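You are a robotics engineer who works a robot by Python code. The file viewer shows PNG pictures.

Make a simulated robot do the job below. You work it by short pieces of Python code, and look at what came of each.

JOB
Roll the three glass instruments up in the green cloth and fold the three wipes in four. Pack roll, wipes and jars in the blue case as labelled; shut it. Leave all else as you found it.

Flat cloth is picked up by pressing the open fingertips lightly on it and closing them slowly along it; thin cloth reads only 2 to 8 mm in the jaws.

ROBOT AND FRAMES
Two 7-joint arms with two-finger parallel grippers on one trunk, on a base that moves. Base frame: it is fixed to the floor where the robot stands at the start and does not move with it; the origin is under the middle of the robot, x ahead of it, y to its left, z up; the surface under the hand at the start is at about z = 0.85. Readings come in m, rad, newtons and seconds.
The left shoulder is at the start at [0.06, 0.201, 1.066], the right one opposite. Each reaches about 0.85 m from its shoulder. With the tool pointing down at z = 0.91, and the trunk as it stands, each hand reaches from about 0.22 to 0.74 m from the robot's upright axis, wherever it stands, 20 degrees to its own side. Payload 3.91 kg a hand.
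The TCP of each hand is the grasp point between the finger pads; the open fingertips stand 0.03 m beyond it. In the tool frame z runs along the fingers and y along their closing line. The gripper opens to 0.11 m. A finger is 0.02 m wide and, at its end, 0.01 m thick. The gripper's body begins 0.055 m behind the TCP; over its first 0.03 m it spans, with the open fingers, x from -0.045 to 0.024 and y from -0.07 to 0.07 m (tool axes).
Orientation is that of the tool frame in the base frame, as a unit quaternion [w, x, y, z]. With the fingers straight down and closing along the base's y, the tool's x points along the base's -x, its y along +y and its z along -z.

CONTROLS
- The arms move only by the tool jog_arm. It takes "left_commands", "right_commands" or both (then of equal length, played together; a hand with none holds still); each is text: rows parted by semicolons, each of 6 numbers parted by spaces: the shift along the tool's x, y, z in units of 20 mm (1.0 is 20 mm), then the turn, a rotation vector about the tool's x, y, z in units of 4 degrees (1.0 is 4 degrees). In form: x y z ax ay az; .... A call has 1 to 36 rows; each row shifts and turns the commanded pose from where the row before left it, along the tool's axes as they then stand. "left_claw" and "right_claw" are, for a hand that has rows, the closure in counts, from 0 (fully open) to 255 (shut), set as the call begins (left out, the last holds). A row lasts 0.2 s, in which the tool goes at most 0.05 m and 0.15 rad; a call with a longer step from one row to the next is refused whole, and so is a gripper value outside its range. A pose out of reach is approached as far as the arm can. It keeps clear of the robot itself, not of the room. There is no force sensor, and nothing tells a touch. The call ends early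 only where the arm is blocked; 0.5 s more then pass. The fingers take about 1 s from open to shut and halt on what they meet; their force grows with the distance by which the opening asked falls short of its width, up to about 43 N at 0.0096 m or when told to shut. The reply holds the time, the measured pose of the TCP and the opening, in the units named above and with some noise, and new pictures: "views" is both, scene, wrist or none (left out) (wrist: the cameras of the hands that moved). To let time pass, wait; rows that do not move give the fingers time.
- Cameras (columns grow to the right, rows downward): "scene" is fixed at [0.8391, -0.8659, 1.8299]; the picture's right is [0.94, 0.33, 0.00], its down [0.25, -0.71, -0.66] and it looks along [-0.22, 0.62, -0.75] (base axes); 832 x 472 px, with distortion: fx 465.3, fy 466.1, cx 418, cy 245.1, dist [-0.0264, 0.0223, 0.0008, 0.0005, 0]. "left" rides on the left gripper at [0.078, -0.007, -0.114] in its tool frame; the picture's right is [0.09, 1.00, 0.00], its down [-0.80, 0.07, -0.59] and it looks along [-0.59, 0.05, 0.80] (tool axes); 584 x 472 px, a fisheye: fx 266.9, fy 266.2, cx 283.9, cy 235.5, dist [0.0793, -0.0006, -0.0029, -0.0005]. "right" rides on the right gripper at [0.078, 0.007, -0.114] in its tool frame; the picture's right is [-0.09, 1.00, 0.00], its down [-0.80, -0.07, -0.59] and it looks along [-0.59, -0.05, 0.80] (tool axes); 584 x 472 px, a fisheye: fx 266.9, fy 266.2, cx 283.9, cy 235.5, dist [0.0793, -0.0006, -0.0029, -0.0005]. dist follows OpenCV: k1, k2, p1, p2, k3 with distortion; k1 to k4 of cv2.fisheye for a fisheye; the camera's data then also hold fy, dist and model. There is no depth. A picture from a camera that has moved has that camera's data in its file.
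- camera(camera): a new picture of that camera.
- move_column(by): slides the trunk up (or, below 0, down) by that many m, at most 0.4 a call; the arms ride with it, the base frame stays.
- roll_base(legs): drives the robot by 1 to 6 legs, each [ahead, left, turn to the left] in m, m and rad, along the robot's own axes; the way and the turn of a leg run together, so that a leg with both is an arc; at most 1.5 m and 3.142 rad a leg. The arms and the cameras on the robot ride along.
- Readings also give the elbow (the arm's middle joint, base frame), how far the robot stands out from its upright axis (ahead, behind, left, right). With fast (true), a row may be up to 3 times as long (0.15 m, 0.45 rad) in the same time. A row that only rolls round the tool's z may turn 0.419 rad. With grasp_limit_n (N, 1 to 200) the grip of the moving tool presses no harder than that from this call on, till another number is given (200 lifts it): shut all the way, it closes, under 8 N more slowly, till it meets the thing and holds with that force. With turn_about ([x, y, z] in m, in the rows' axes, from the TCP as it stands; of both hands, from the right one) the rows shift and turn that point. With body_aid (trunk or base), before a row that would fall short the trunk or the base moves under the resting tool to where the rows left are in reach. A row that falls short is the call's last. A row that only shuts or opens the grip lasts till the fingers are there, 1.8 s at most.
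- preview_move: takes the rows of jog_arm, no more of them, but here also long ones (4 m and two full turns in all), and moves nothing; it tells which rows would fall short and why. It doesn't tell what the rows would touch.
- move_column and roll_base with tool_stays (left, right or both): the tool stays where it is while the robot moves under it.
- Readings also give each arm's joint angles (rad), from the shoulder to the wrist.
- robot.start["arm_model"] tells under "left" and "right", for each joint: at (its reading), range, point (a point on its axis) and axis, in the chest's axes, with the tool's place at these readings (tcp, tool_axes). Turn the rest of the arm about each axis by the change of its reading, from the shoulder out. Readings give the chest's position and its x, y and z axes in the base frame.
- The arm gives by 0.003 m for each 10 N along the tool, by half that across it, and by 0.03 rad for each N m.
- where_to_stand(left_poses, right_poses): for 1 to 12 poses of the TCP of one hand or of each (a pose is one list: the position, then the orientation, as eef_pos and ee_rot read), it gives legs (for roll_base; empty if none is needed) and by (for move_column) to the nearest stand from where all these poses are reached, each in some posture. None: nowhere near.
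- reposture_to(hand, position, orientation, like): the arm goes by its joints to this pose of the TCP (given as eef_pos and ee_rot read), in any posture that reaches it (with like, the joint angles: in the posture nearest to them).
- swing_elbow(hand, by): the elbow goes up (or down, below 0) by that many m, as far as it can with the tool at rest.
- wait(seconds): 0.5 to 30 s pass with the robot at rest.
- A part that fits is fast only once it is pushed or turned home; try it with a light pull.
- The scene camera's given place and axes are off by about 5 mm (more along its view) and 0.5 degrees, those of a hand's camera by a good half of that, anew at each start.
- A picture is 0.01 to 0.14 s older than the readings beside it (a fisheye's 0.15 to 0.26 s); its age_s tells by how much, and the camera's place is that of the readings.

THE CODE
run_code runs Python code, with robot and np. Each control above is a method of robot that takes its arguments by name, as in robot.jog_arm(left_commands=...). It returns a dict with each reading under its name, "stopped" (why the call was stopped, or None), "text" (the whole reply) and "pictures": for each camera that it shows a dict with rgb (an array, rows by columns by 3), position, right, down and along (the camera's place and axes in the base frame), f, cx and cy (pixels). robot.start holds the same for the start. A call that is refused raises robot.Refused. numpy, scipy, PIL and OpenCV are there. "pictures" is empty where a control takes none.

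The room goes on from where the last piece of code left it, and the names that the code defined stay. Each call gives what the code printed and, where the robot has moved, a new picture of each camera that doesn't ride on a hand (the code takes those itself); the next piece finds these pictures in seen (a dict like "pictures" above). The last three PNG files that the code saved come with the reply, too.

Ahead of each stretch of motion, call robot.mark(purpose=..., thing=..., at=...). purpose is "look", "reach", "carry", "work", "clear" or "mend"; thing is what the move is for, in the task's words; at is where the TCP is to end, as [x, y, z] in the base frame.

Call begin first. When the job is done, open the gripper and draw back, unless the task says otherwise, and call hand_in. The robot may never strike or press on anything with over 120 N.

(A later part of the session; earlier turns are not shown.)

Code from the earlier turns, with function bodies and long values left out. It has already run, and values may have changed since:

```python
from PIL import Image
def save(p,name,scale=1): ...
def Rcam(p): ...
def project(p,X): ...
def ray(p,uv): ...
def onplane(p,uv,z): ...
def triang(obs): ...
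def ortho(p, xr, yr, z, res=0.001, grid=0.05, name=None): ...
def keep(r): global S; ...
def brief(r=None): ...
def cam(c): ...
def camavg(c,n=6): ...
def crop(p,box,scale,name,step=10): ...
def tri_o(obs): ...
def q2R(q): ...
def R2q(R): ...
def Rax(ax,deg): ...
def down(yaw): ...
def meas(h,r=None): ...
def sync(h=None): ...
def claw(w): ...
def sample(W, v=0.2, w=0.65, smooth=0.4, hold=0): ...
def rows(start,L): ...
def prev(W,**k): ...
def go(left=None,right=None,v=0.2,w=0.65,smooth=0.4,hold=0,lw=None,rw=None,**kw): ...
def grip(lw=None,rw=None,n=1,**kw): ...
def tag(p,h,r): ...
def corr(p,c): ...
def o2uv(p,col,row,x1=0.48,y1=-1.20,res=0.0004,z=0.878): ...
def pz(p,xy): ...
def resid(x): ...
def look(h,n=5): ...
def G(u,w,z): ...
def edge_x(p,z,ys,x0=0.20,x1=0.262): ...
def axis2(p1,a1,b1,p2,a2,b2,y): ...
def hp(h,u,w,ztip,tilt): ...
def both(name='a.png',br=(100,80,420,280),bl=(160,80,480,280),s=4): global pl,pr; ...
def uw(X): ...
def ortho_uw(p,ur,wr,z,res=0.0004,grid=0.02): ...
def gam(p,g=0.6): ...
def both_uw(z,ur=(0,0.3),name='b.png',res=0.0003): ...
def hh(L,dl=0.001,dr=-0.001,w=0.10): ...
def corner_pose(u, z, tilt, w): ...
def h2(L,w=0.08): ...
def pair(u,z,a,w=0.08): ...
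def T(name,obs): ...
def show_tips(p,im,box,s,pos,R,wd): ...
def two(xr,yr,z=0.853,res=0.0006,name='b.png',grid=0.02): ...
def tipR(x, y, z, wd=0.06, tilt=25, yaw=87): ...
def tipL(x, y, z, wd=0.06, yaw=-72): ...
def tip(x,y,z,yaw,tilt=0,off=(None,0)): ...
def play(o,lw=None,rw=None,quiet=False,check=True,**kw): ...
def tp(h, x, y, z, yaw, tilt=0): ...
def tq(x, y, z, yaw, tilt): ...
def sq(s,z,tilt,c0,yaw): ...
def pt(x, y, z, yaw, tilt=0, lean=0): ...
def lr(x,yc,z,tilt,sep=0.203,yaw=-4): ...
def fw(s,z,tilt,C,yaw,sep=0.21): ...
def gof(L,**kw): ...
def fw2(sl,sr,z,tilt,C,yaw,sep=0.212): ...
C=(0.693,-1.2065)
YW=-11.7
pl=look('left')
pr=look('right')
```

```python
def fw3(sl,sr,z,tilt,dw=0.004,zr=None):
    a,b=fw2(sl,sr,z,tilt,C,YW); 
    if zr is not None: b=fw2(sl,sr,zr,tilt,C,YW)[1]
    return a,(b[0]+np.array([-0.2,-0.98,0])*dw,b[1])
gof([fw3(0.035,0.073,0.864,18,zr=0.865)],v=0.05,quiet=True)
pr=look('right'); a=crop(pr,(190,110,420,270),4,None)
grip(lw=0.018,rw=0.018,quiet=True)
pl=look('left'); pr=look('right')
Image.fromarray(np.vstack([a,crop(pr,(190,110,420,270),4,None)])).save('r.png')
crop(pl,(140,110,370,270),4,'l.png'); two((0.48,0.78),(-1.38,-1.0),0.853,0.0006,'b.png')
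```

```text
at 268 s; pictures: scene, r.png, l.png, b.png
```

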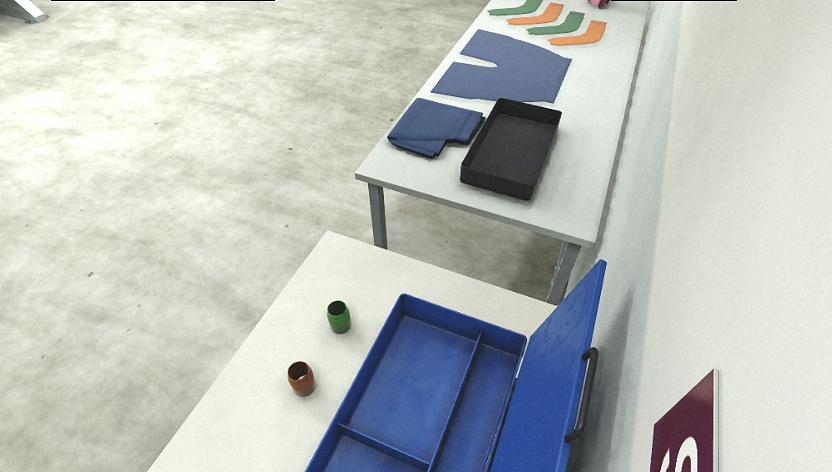

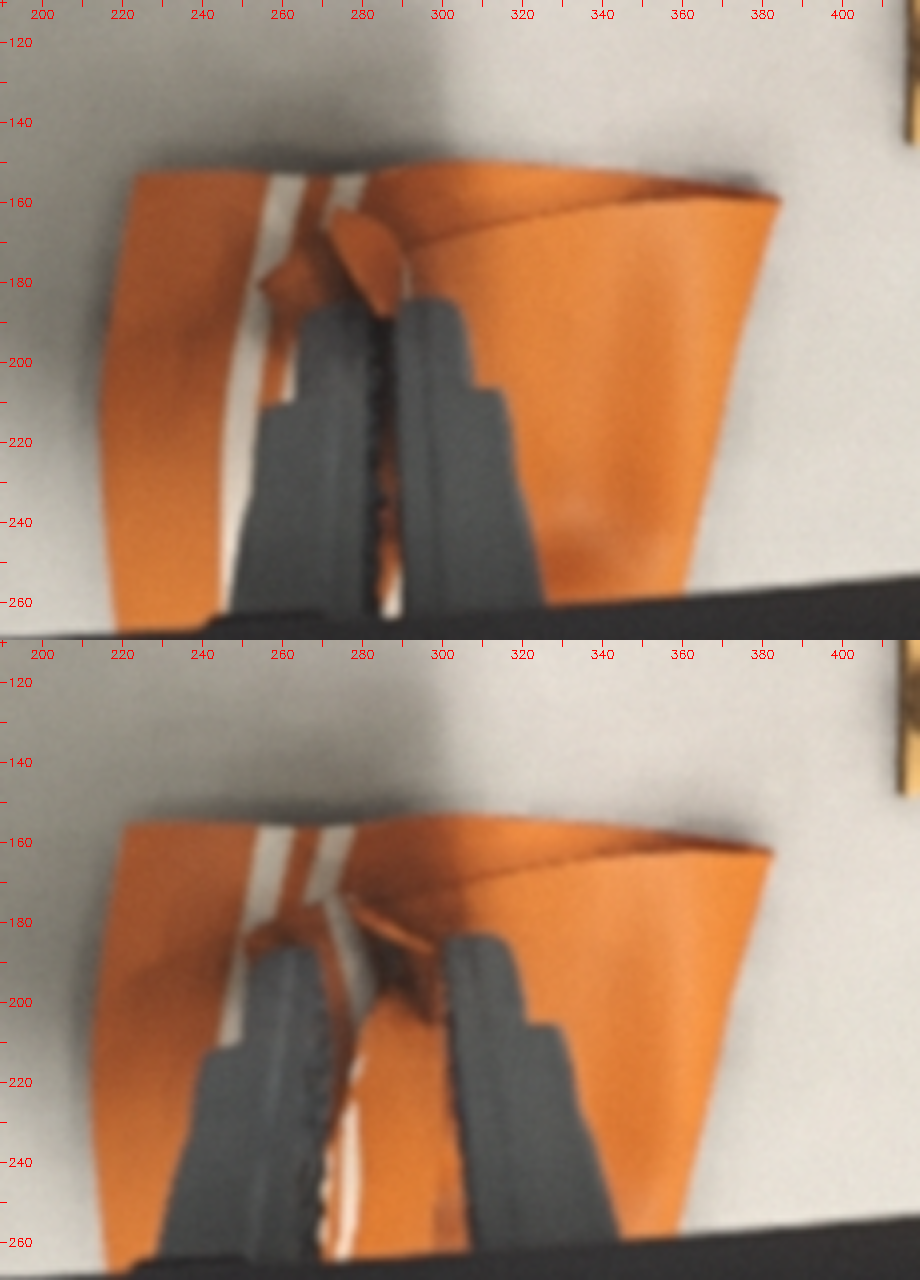

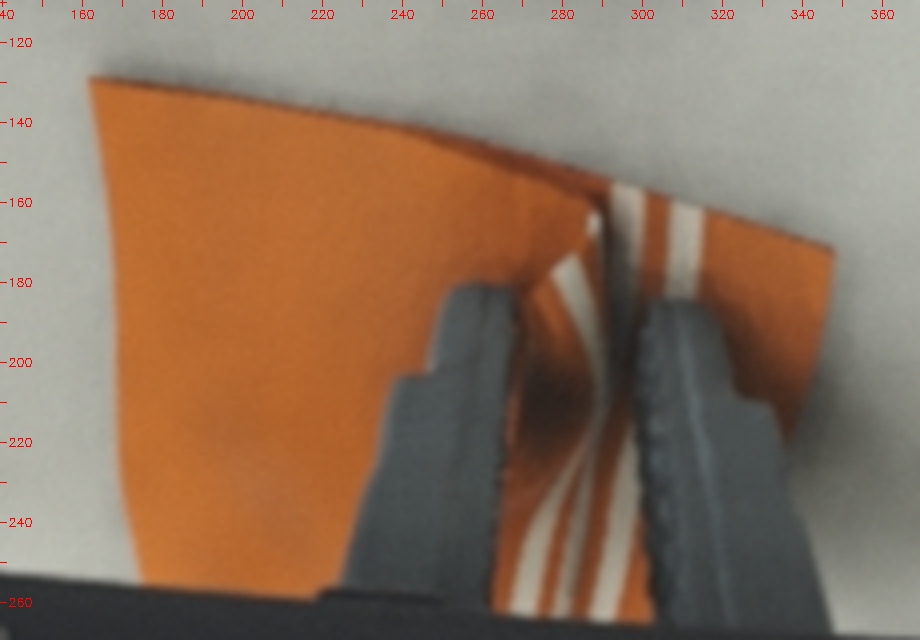

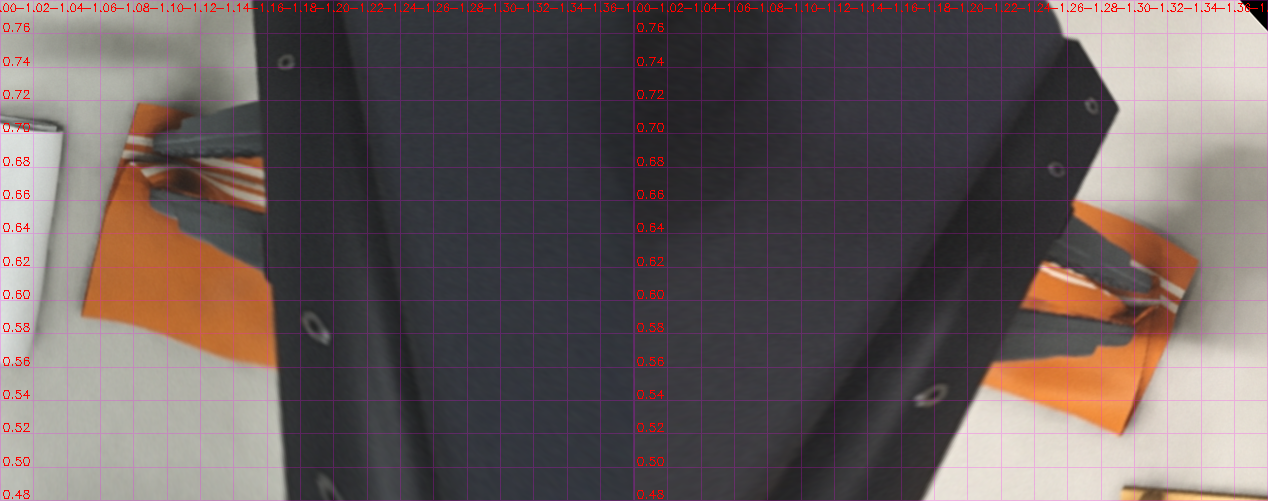

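```python
C=(0.670,-1.210); YW=-20
def fw4(sl,zl,sr,zr,tilt,yaw=None,sep=0.216):
    a=fw(sl,zl,tilt,C,YW,sep)[0]; b=fw(sr,zr,tilt,C,YW,sep)[1]
    return a,b
robot.mark(purpose='mend',thing='orange wipe',at=list(fw4(0.031,0.864,0.07,0.866,16)[1][0]))
grip(lw=0,rw=0,grasp_limit_n=22)
gof([fw4(0.05,0.895,0.06,0.905,12),fw4(0.085,0.925,0.11,0.929,4),fw4(0.112,0.925,0.15,0.912,-4),fw4(0.09,0.918,0.122,0.906,2)],v=0.07)
pl=look('left'); pr=look('right')
save(pl,'l.png',1.4); save(pr,'r.png',1.4); two((0.46,0.78),(-1.38,-1.0),0.853,0.0006,'b.png')
```

```text
t=269.8 left at [ 0.6894 -1.0982  0.8931] err mm [ 0.1 -0.7  0.6] deg [-0.2 -0.1 -0.4] w 0.0025
t=269.8 right at [ 0.6079 -1.302   0.8927] err mm [-0.4 -0.7 -0.8] deg [-0.   0.2  0.5] w 0.0025
t=273.2 left at [ 0.6224 -1.0782  0.9481] err mm [-0.9 -0.1  0.1] deg [-0.2 -0.2 -0.4] w 0.0025
t=273.2 right at [ 0.5176 -1.2709  0.9356] err mm [-1.8 -0.8 -0.4] deg [ 0.  -0.3  0.4] w 0.0025
at 273 s; pictures: scene, l.png, r.png, b.png
```

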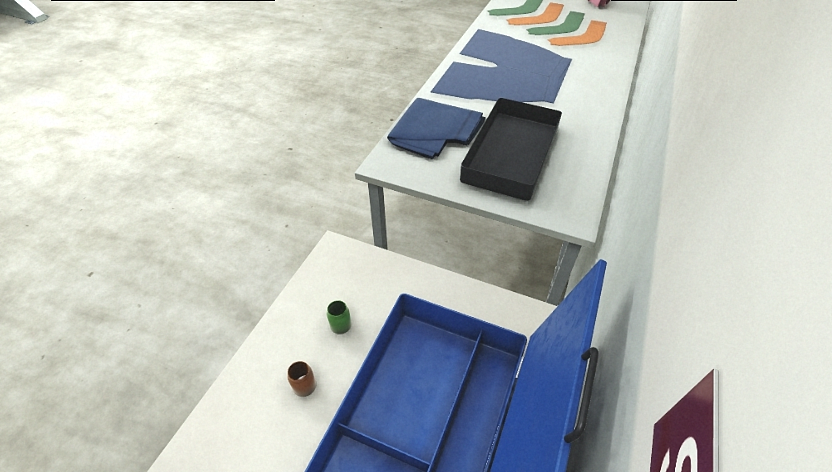

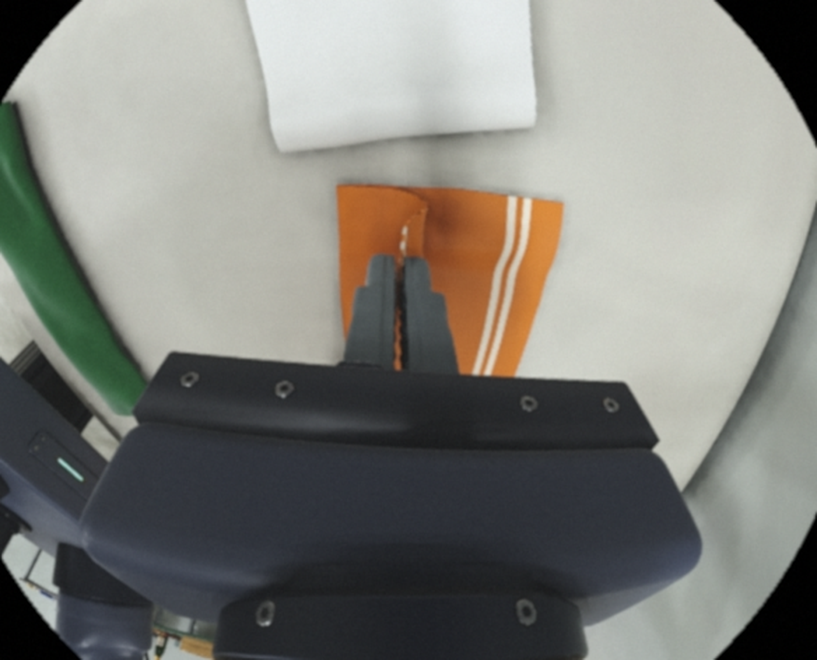

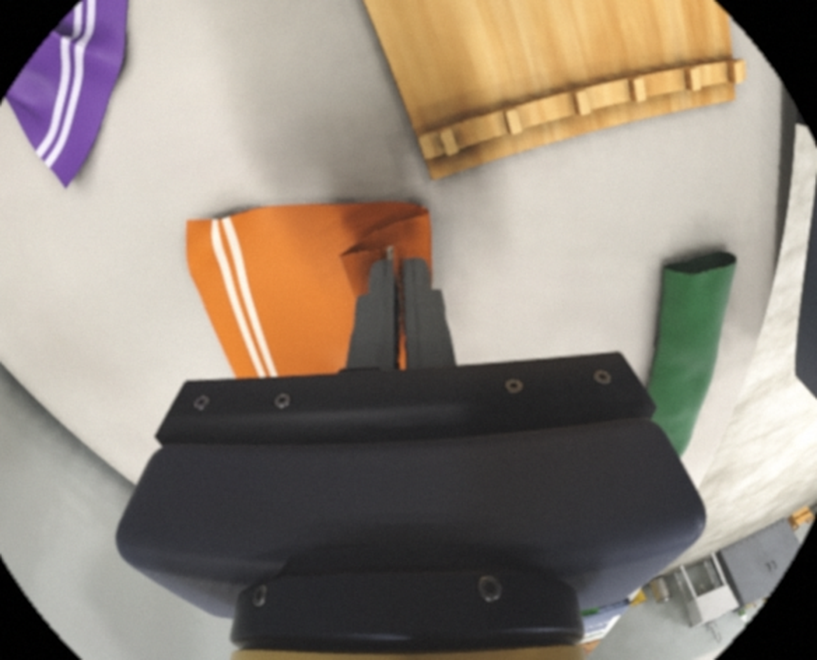

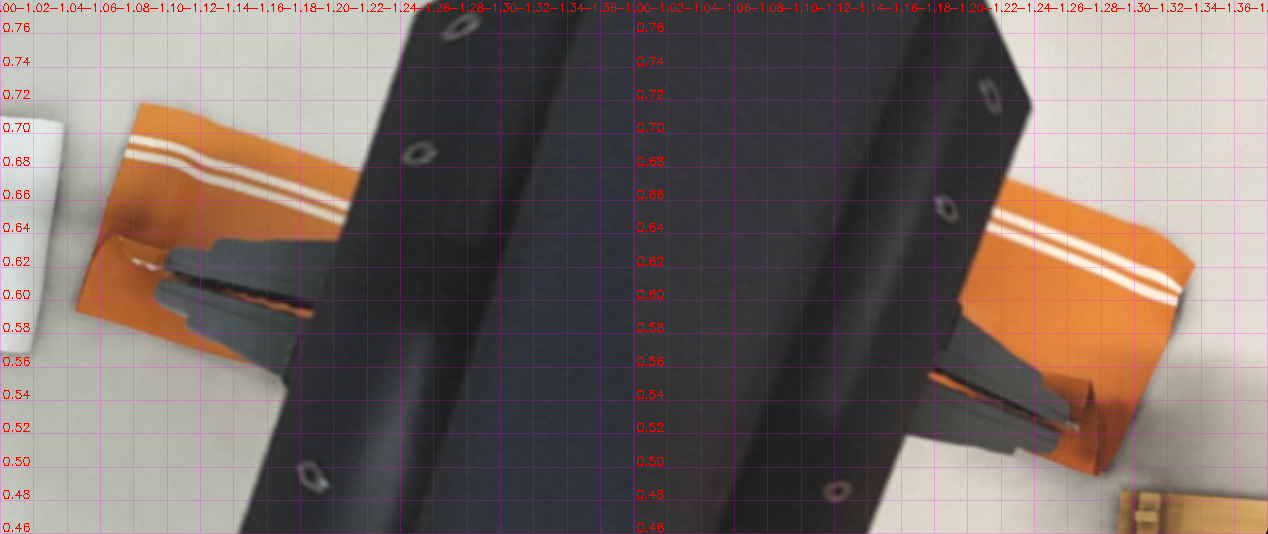

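```python
robot.mark(purpose='work',thing='orange wipe',at=list(fw4(-0.012,0.861,-0.005,0.861,-8)[0][0]))
gof([fw4(0.055,0.895,0.088,0.892,10,sep=0.218),fw4(0.036,0.873,0.07,0.875,15,sep=0.22),fw4(0.033,0.864,0.067,0.866,16,sep=0.22)],v=0.06,quiet=True)
grip(lw=0.018,rw=0.018,quiet=True)
pl=look('left'); pr=look('right')
crop(pr,(170,110,400,270),4,'r.png')
crop(pl,(140,110,370,270),4,'l.png'); two((0.46,0.78),(-1.38,-1.0),0.853,0.0006,'b.png')
```

```text
at 281 s; pictures: scene, r.png, l.png, b.png
```

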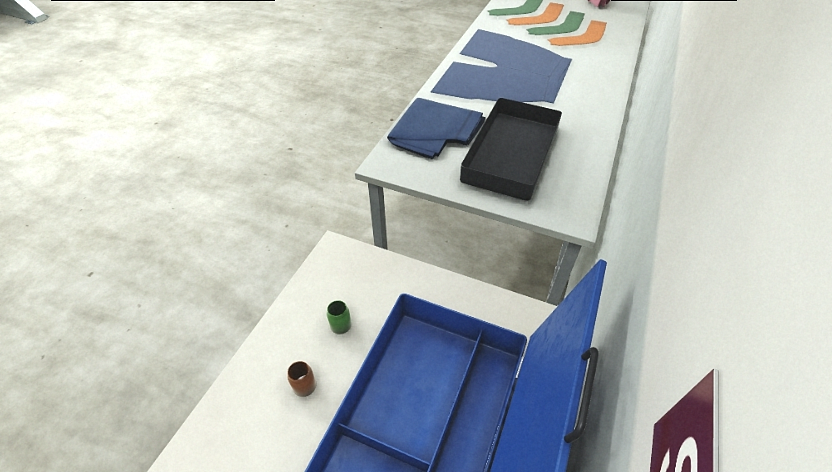

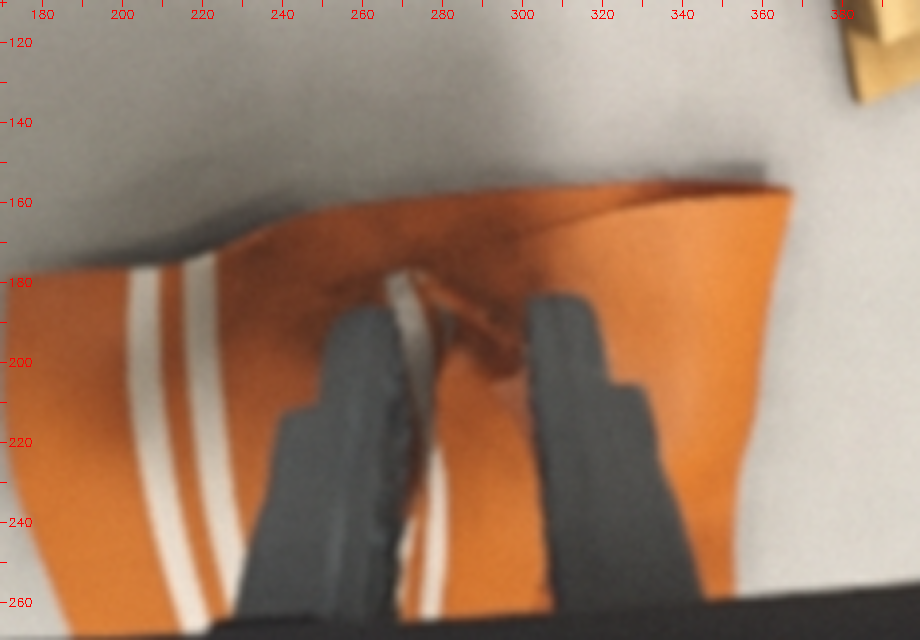

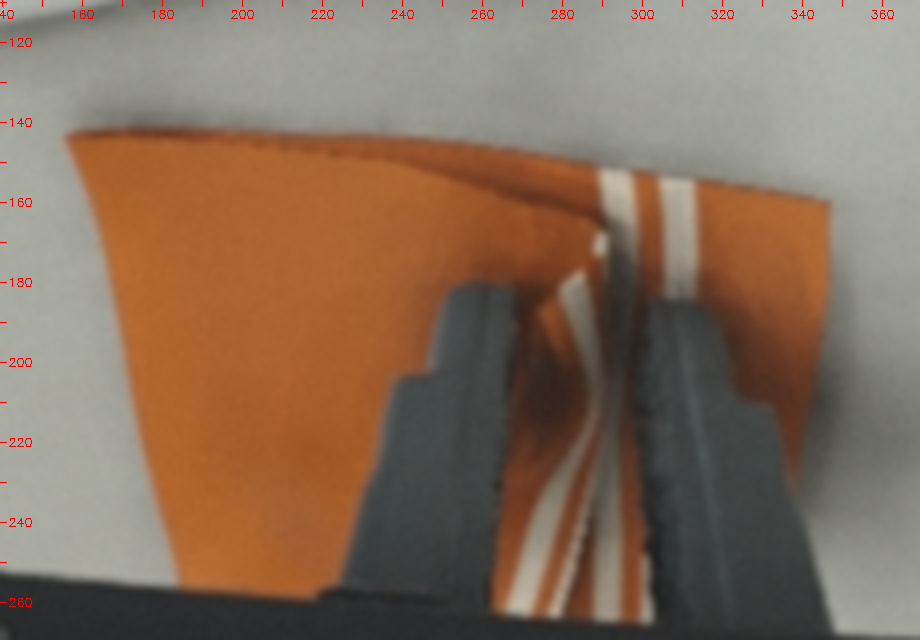

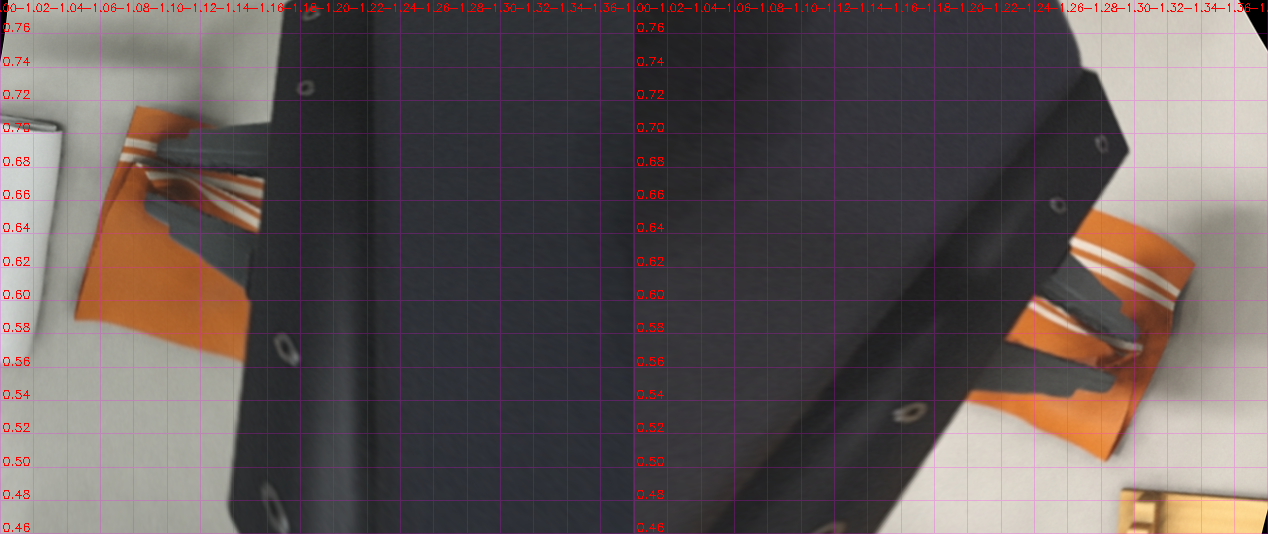

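```python
gof([fw4(0.035,0.8635,0.069,0.8645,4,sep=0.22),fw4(0.02,0.8615,0.05,0.8615,-8,sep=0.22),fw4(-0.002,0.8615,0.015,0.8615,-12,sep=0.222)],v=0.04,w=0.35,lw=0.028,rw=0.028)
pl=look('left'); pr=look('right')
crop(pr,(190,110,420,270),4,'r.png')
crop(pl,(120,110,350,270),4,'l.png'); two((0.46,0.78),(-1.38,-1.0),0.853,0.0006,'b.png')
```

```text
t=283.8 left at [ 0.7038 -1.105   0.8908] err mm [-0.2 -0.8 -0. ] deg [-0.2 -0.  -0.4] w 0.0275
t=283.8 right at [ 0.6117 -1.3076  0.8898] err mm [-0.4 -0.6 -1. ] deg [-0.2  0.3  0.2] w 0.0285
at 284 s; pictures: scene, r.png, l.png, b.png
```

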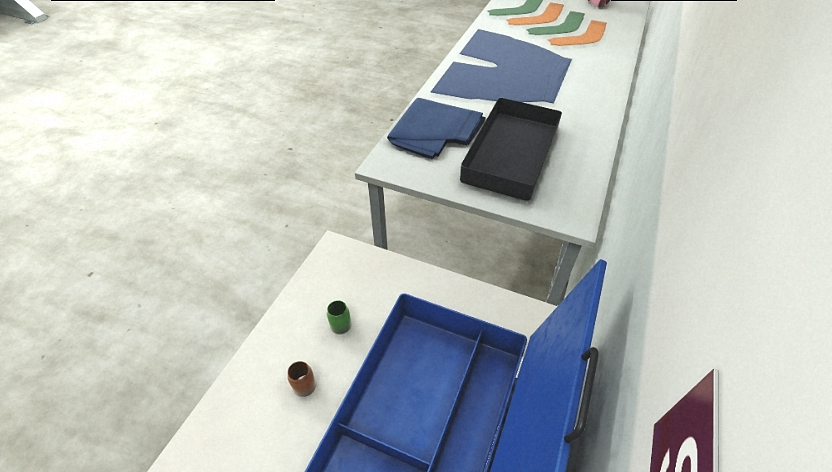

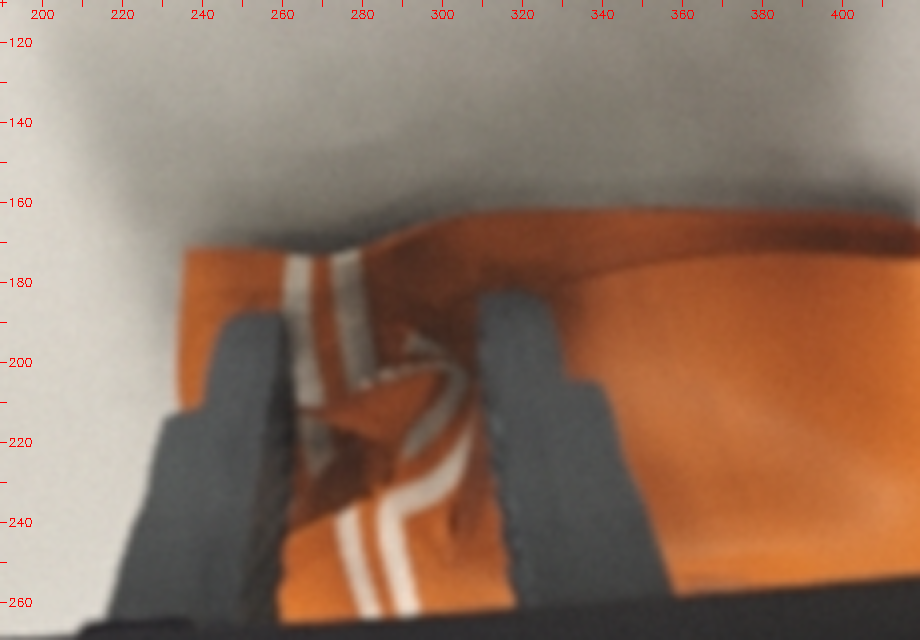

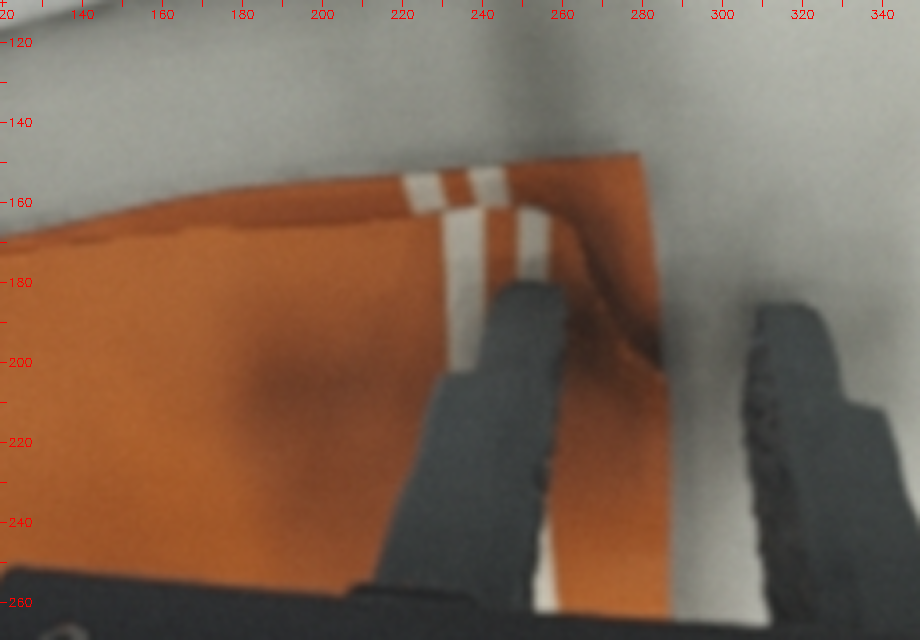

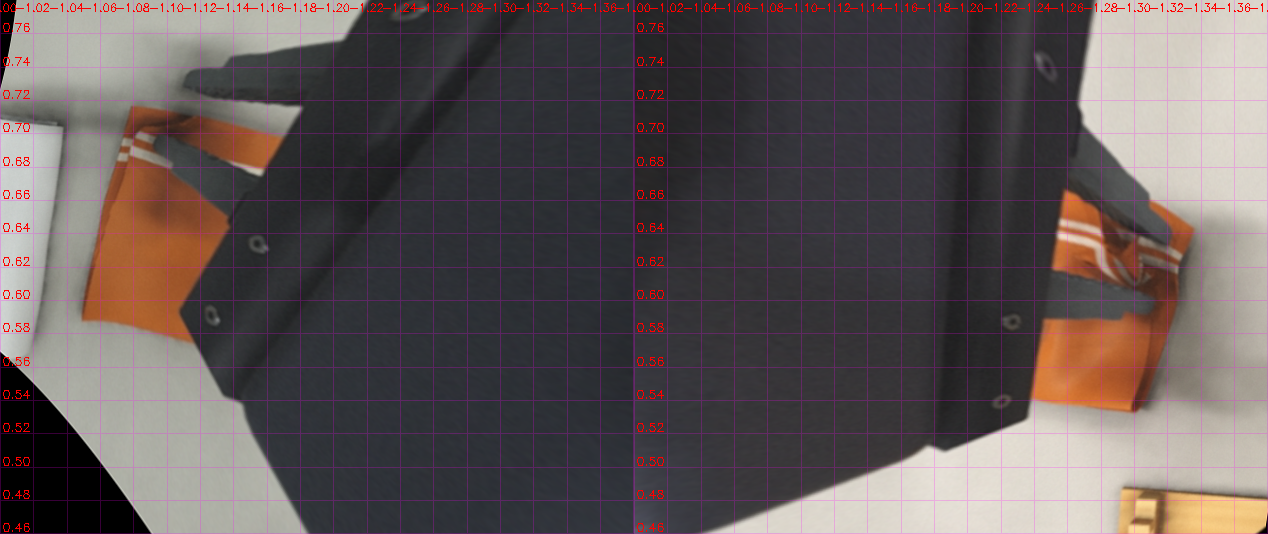

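```python
robot.mark(purpose='clear',thing='orange wipe',at=list(fw4(0.03,0.94,0.0,0.915,0)[0][0]))
gof([fw4(-0.008,0.885,0.008,0.885,-8,sep=0.222),fw4(0.03,0.94,0.0,0.915,0,sep=0.24)],v=0.1,quiet=True)
pl=look('left'); pr=look('right')
crop(pr,(190,110,420,270),4,'r.png'); save(pl,'l.png',1.4)
two((0.46,0.78),(-1.38,-1.0),0.855,0.0006,'b.png')
```

```text
at 286 s; pictures: scene, r.png, l.png, b.png
```

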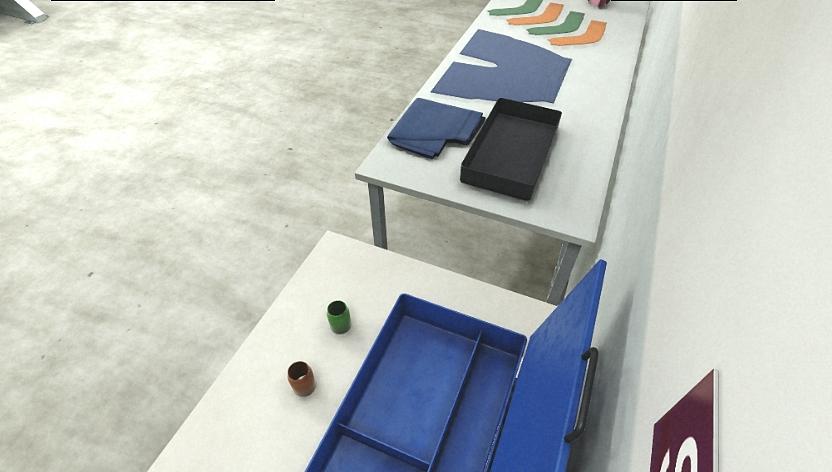

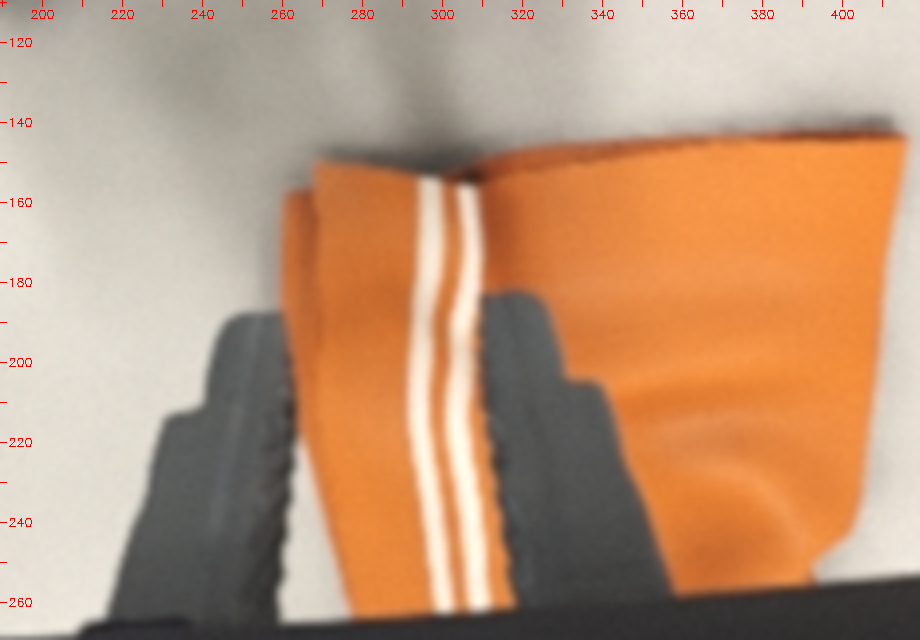

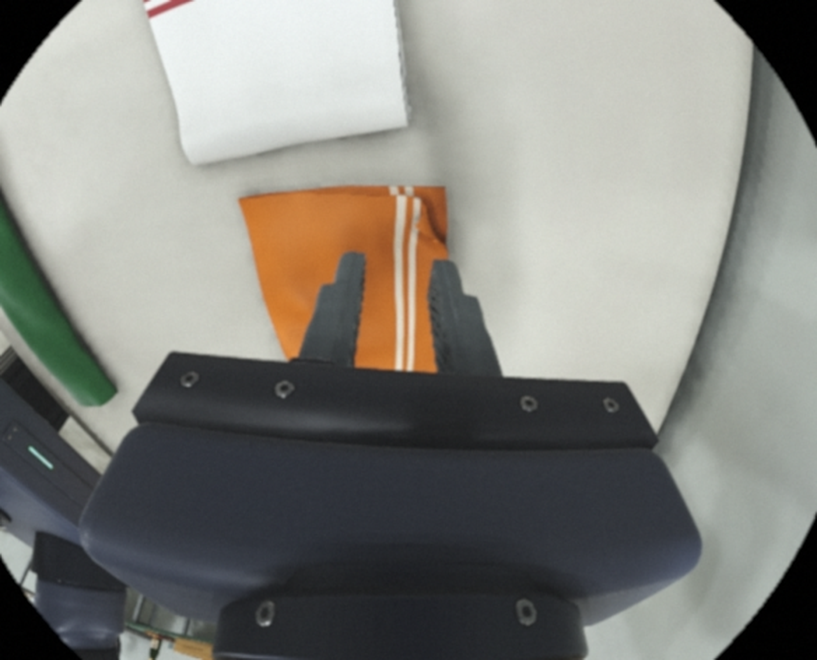

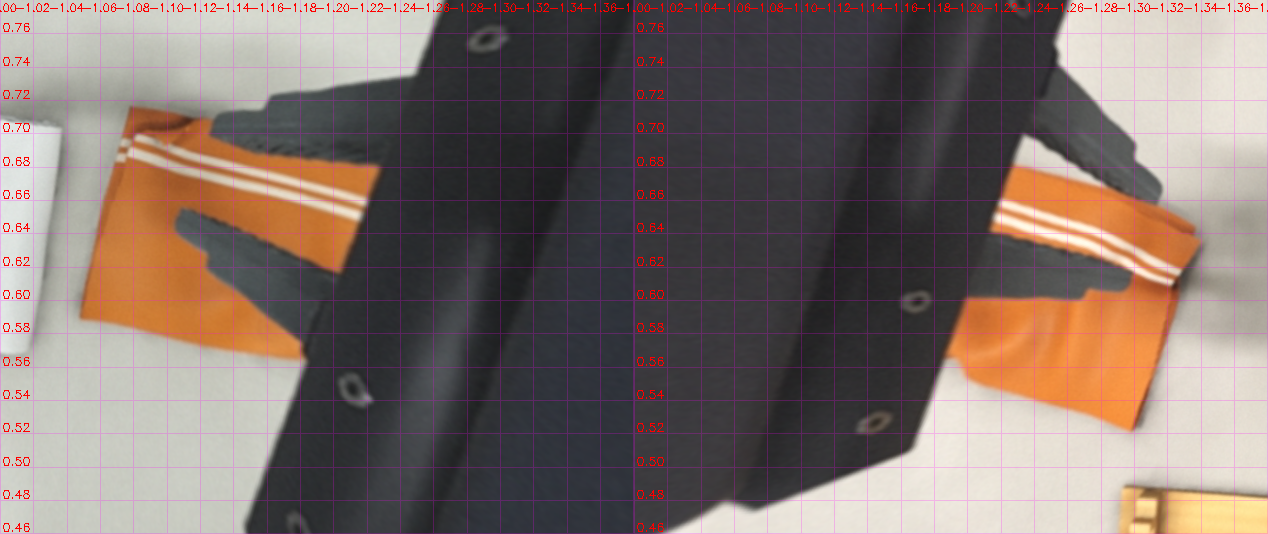

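```python
crop(gam(pl,0.8),(265,120,345,200),10,'c1.png')
print(onplane(pr,[(416,143.5),(268,150),(261,158)],0.855).round(4))
print(onplane(pl,[(239/1.4,198/1.4),(446/1.4,187/1.4)],0.853).round(4))
```

```text
[[ 0.5215 -1.2988  0.855 ]
 [ 0.636  -1.3403  0.855 ]
 [ 0.6441 -1.3366  0.855 ]]
[[ 0.589  -1.0479  0.853 ]
 [ 0.7173 -1.0791  0.853 ]]
at 286 s; pictures: c1.png
```

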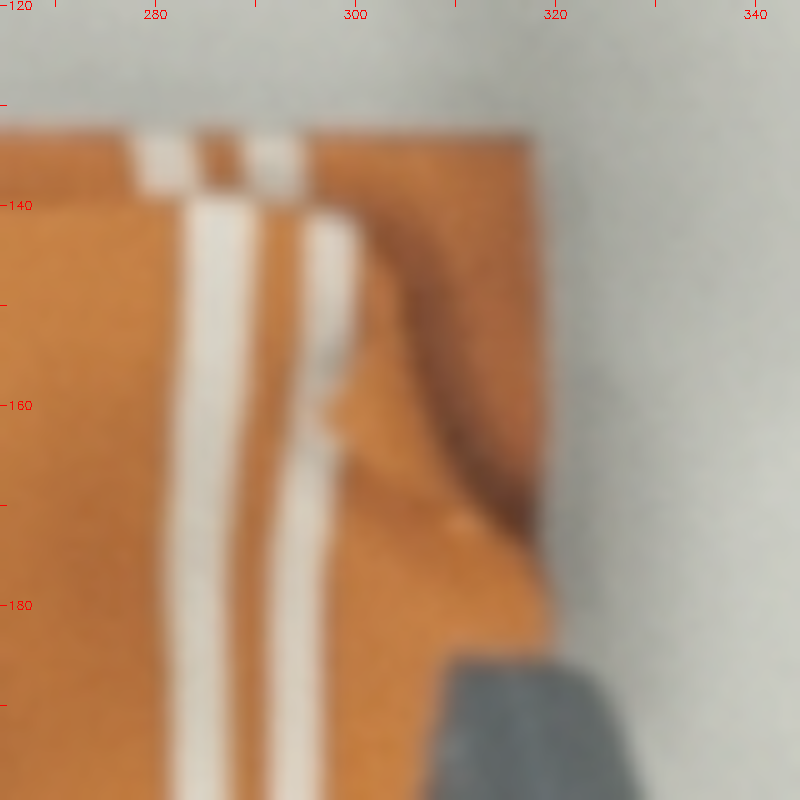

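```python
c0=np.array([0.581,-1.3185]); YS=-16.5
robot.mark(purpose='reach',thing='orange wipe',at=list(sq(0.019,0.8498,0,c0,YS)[0]))
go(left=[((0.63,-1.20,0.975),down(-60)),sq(0.025,0.915,0,c0,YS),sq(0.019,0.885,0,c0,YS)],
   right=[((0.60,-1.44,0.99),down(62)),((0.57,-1.53,1.0),down(55)),((0.565,-1.55,0.995),down(53))],v=[0.16,0.16,0.08],lw=0.047,rw=0.046,quiet=True)
pl=look('left'); pr=look('right')
save(pl,'l.png',1.4); save(pr,'r.png',1.4)
ortho(pl,(0.48,0.72),(-1.40,-1.16),0.855,0.0004,0.02,'b.png'); brief()
```

```text
stopped None | clock 289.6 | left_eef_pos [0.5848, -1.3034, 0.9146] | left_ee_rot [0.0, 0.142, 0.99, 0.001] | left_gripper_width 0.0465 | right_eef_pos [0.5649, -1.552, 0.9956] | right_ee_rot [-0.001, -0.449, 0.894, -0.002] | right_gripper_width 0.0465 | robot x, y, heading [0.07, -1.2382, -0.061] | trunk travel left (down, up) [-0.579, 0.011] |
at 290 s; pictures: scene, l.png, r.png, b.png
```

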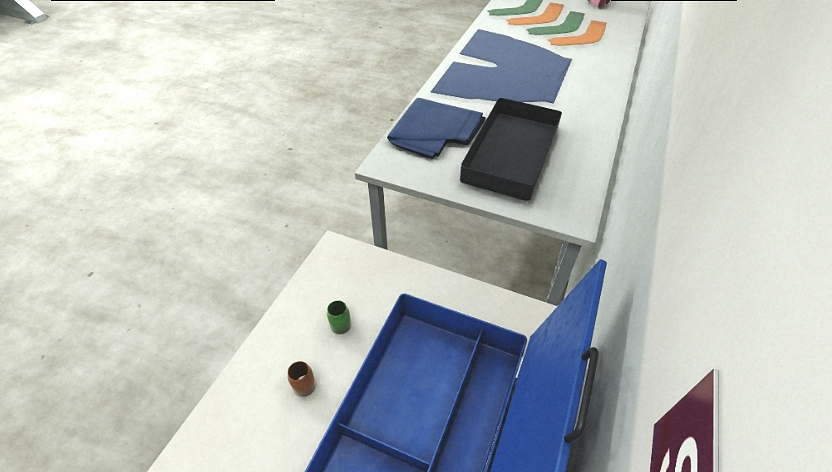

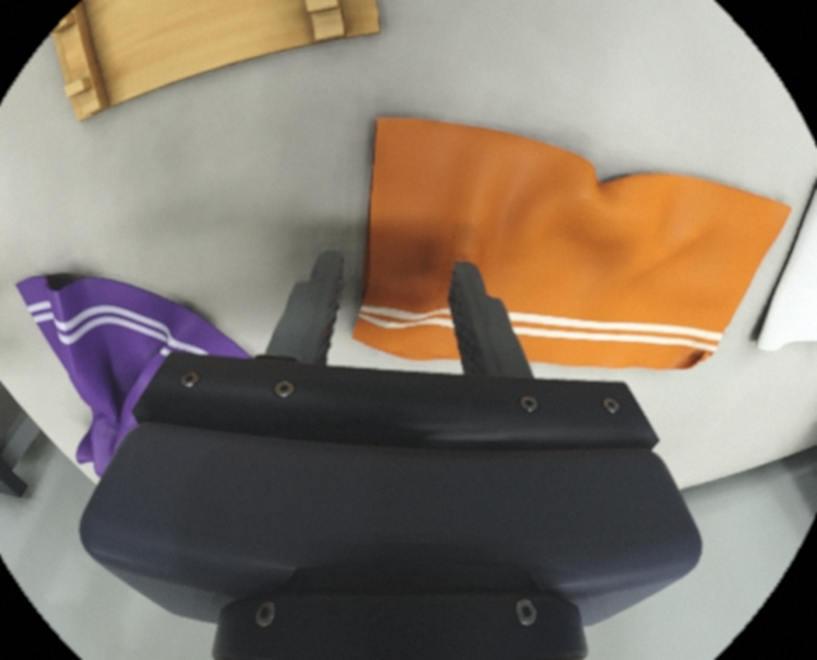

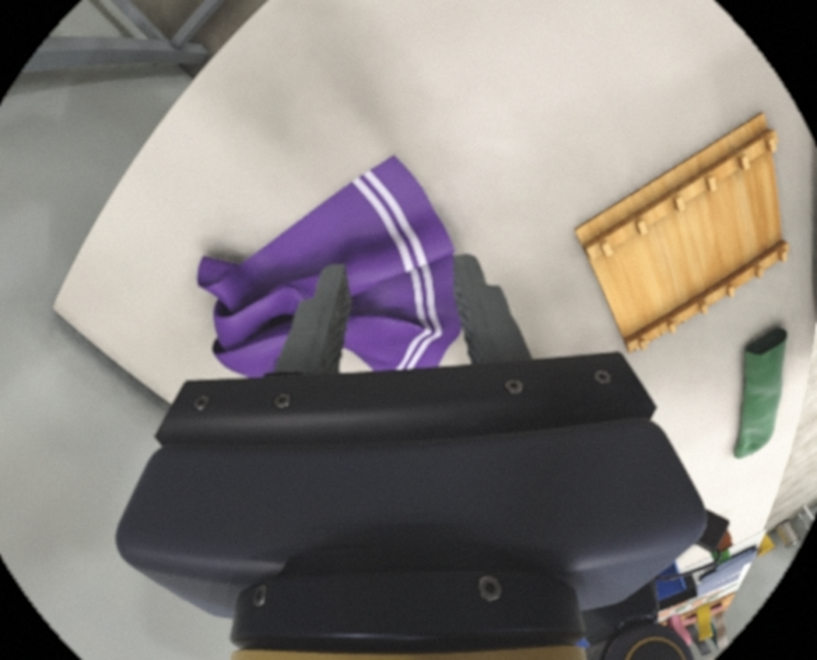

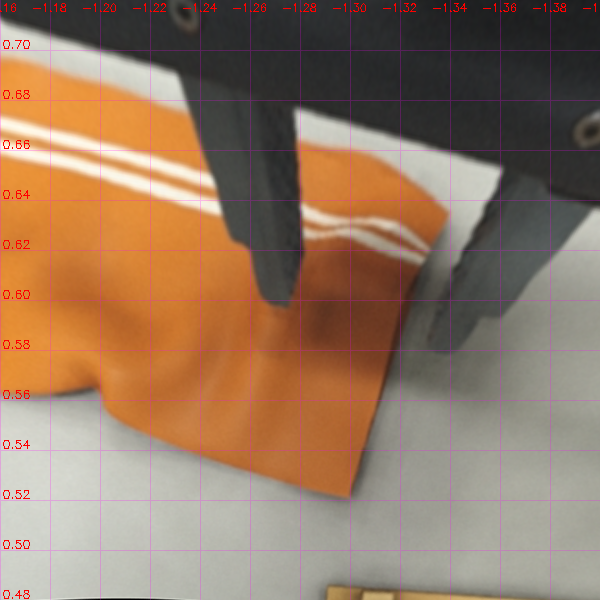

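```python
c0=np.array([0.5795,-1.3175])
go(left=[sq(0.019,0.862,0,c0,YS),sq(0.019,0.8498,0,c0,YS)],v=[0.08,0.03],smooth=0.2)
grip(lw=0,grasp_limit_n=7.9)
pl=look('left'); save(pl,'l.png',1.4)
```

```text
t=290.8 left at [ 0.5843 -1.3019  0.8818] err mm [-0.6 -2.6  2. ] deg [ 0.2 -0.1  0.2] w 0.0465
t=294.4 left at [ 0.5848 -1.3028  0.8819] err mm [-0.1 -3.5  2.1] deg [0.1 0.1 0.6] w 0.0075
at 294 s; pictures: scene, l.png
```

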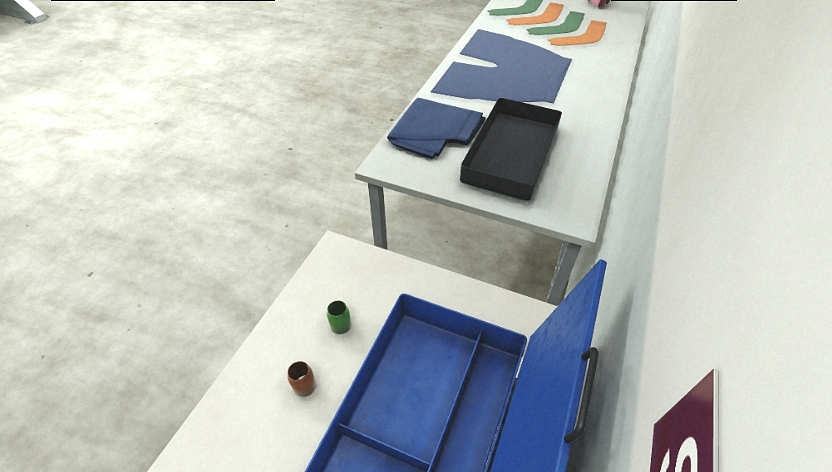

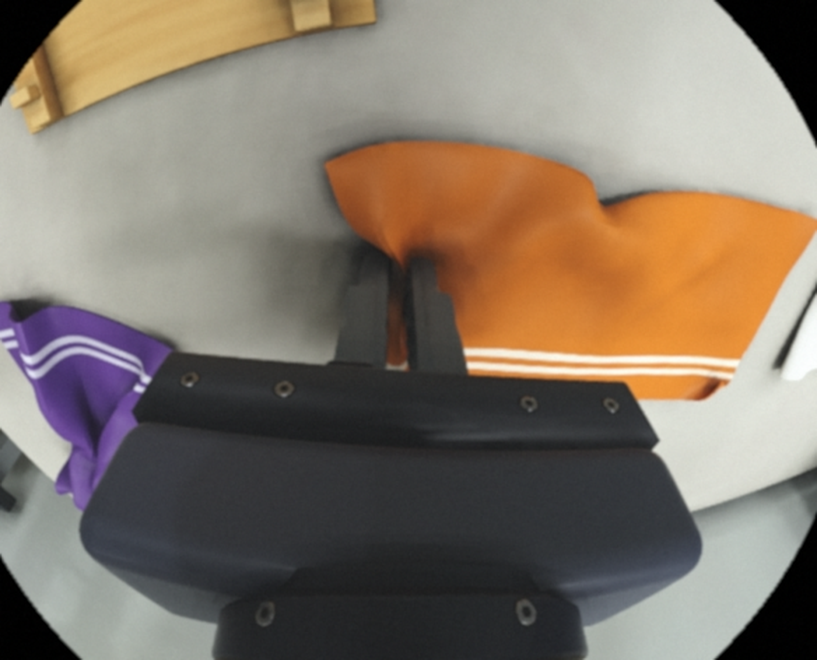

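```python
robot.mark(purpose='work',thing='orange wipe',at=list(sq(0.125,0.935,8,c0,YS)[0]))
go(left=[sq(0.022,0.872,0,c0,YS),sq(0.05,0.912,2,c0,YS),sq(0.09,0.932,5,c0,YS),sq(0.125,0.935,8,c0,YS)],v=0.08,lw=0,grasp_limit_n=25)
pl=look('left'); pr=look('right'); save(pl,'l.png',1.4)
ortho(pl,(0.48,0.76),(-1.32,-1.0),0.853,0.0004,0.02,'b.png')
```

```text
t=298.0 left at [ 0.6144 -1.1939  0.965 ] err mm [-1.8 -0.3  0.3] deg [ 0.1 -0.1  0.5] w 0.0055
at 298 s; pictures: scene, l.png, b.png
```

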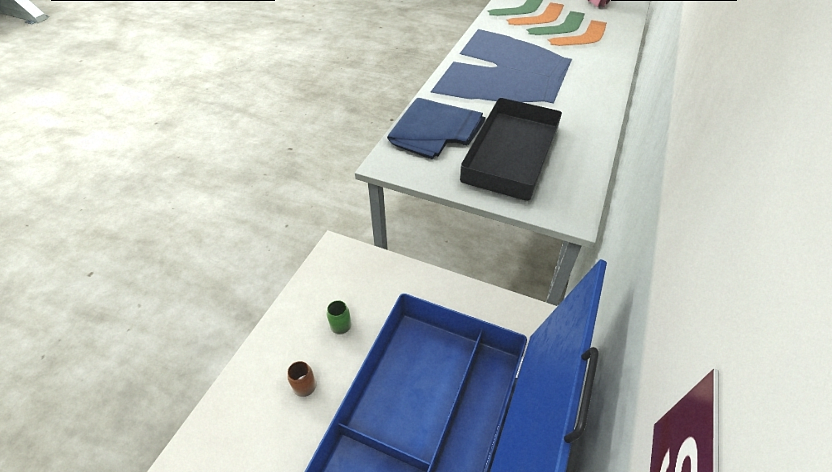

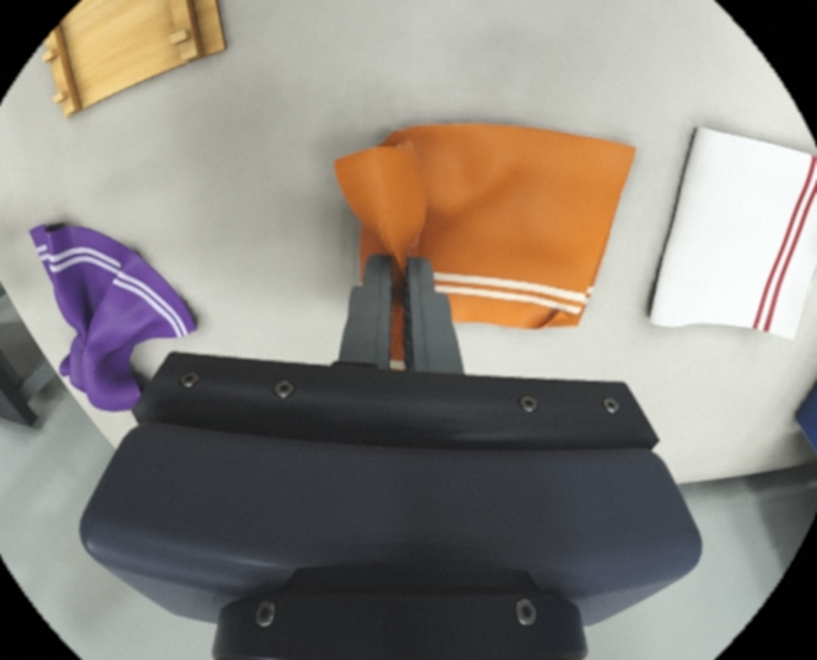

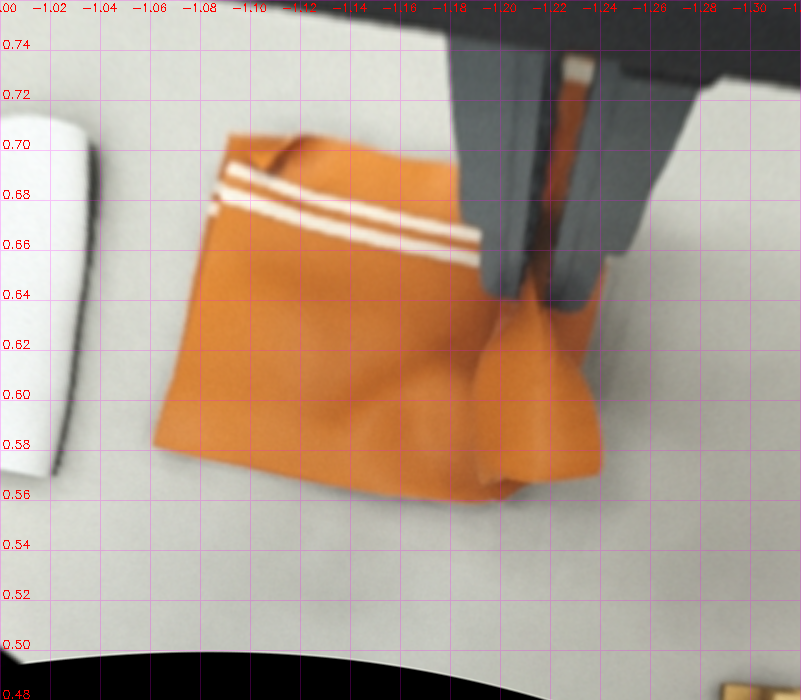

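```python
c1=np.array([0.645,-1.0765]); YS=-14.5
go(left=[sq(-0.085,0.925,16,c1,YS),sq(-0.055,0.897,24,c1,YS),sq(-0.043,0.871,28,c1,YS)],v=0.07,quiet=True)
pl=look('left'); a=ortho(pl,(0.52,0.74),(-1.28,-1.0),0.857,0.0005,0.02)
grip(lw=0.02,quiet=True)
pl=look('left'); save(pl,'l.png',1.4)
Image.fromarray(np.hstack([a,ortho(pl,(0.52,0.74),(-1.28,-1.0),0.857,0.0005,0.02)])).save('b.png')
```

```text
at 301 s; pictures: scene, l.png, b.png
```

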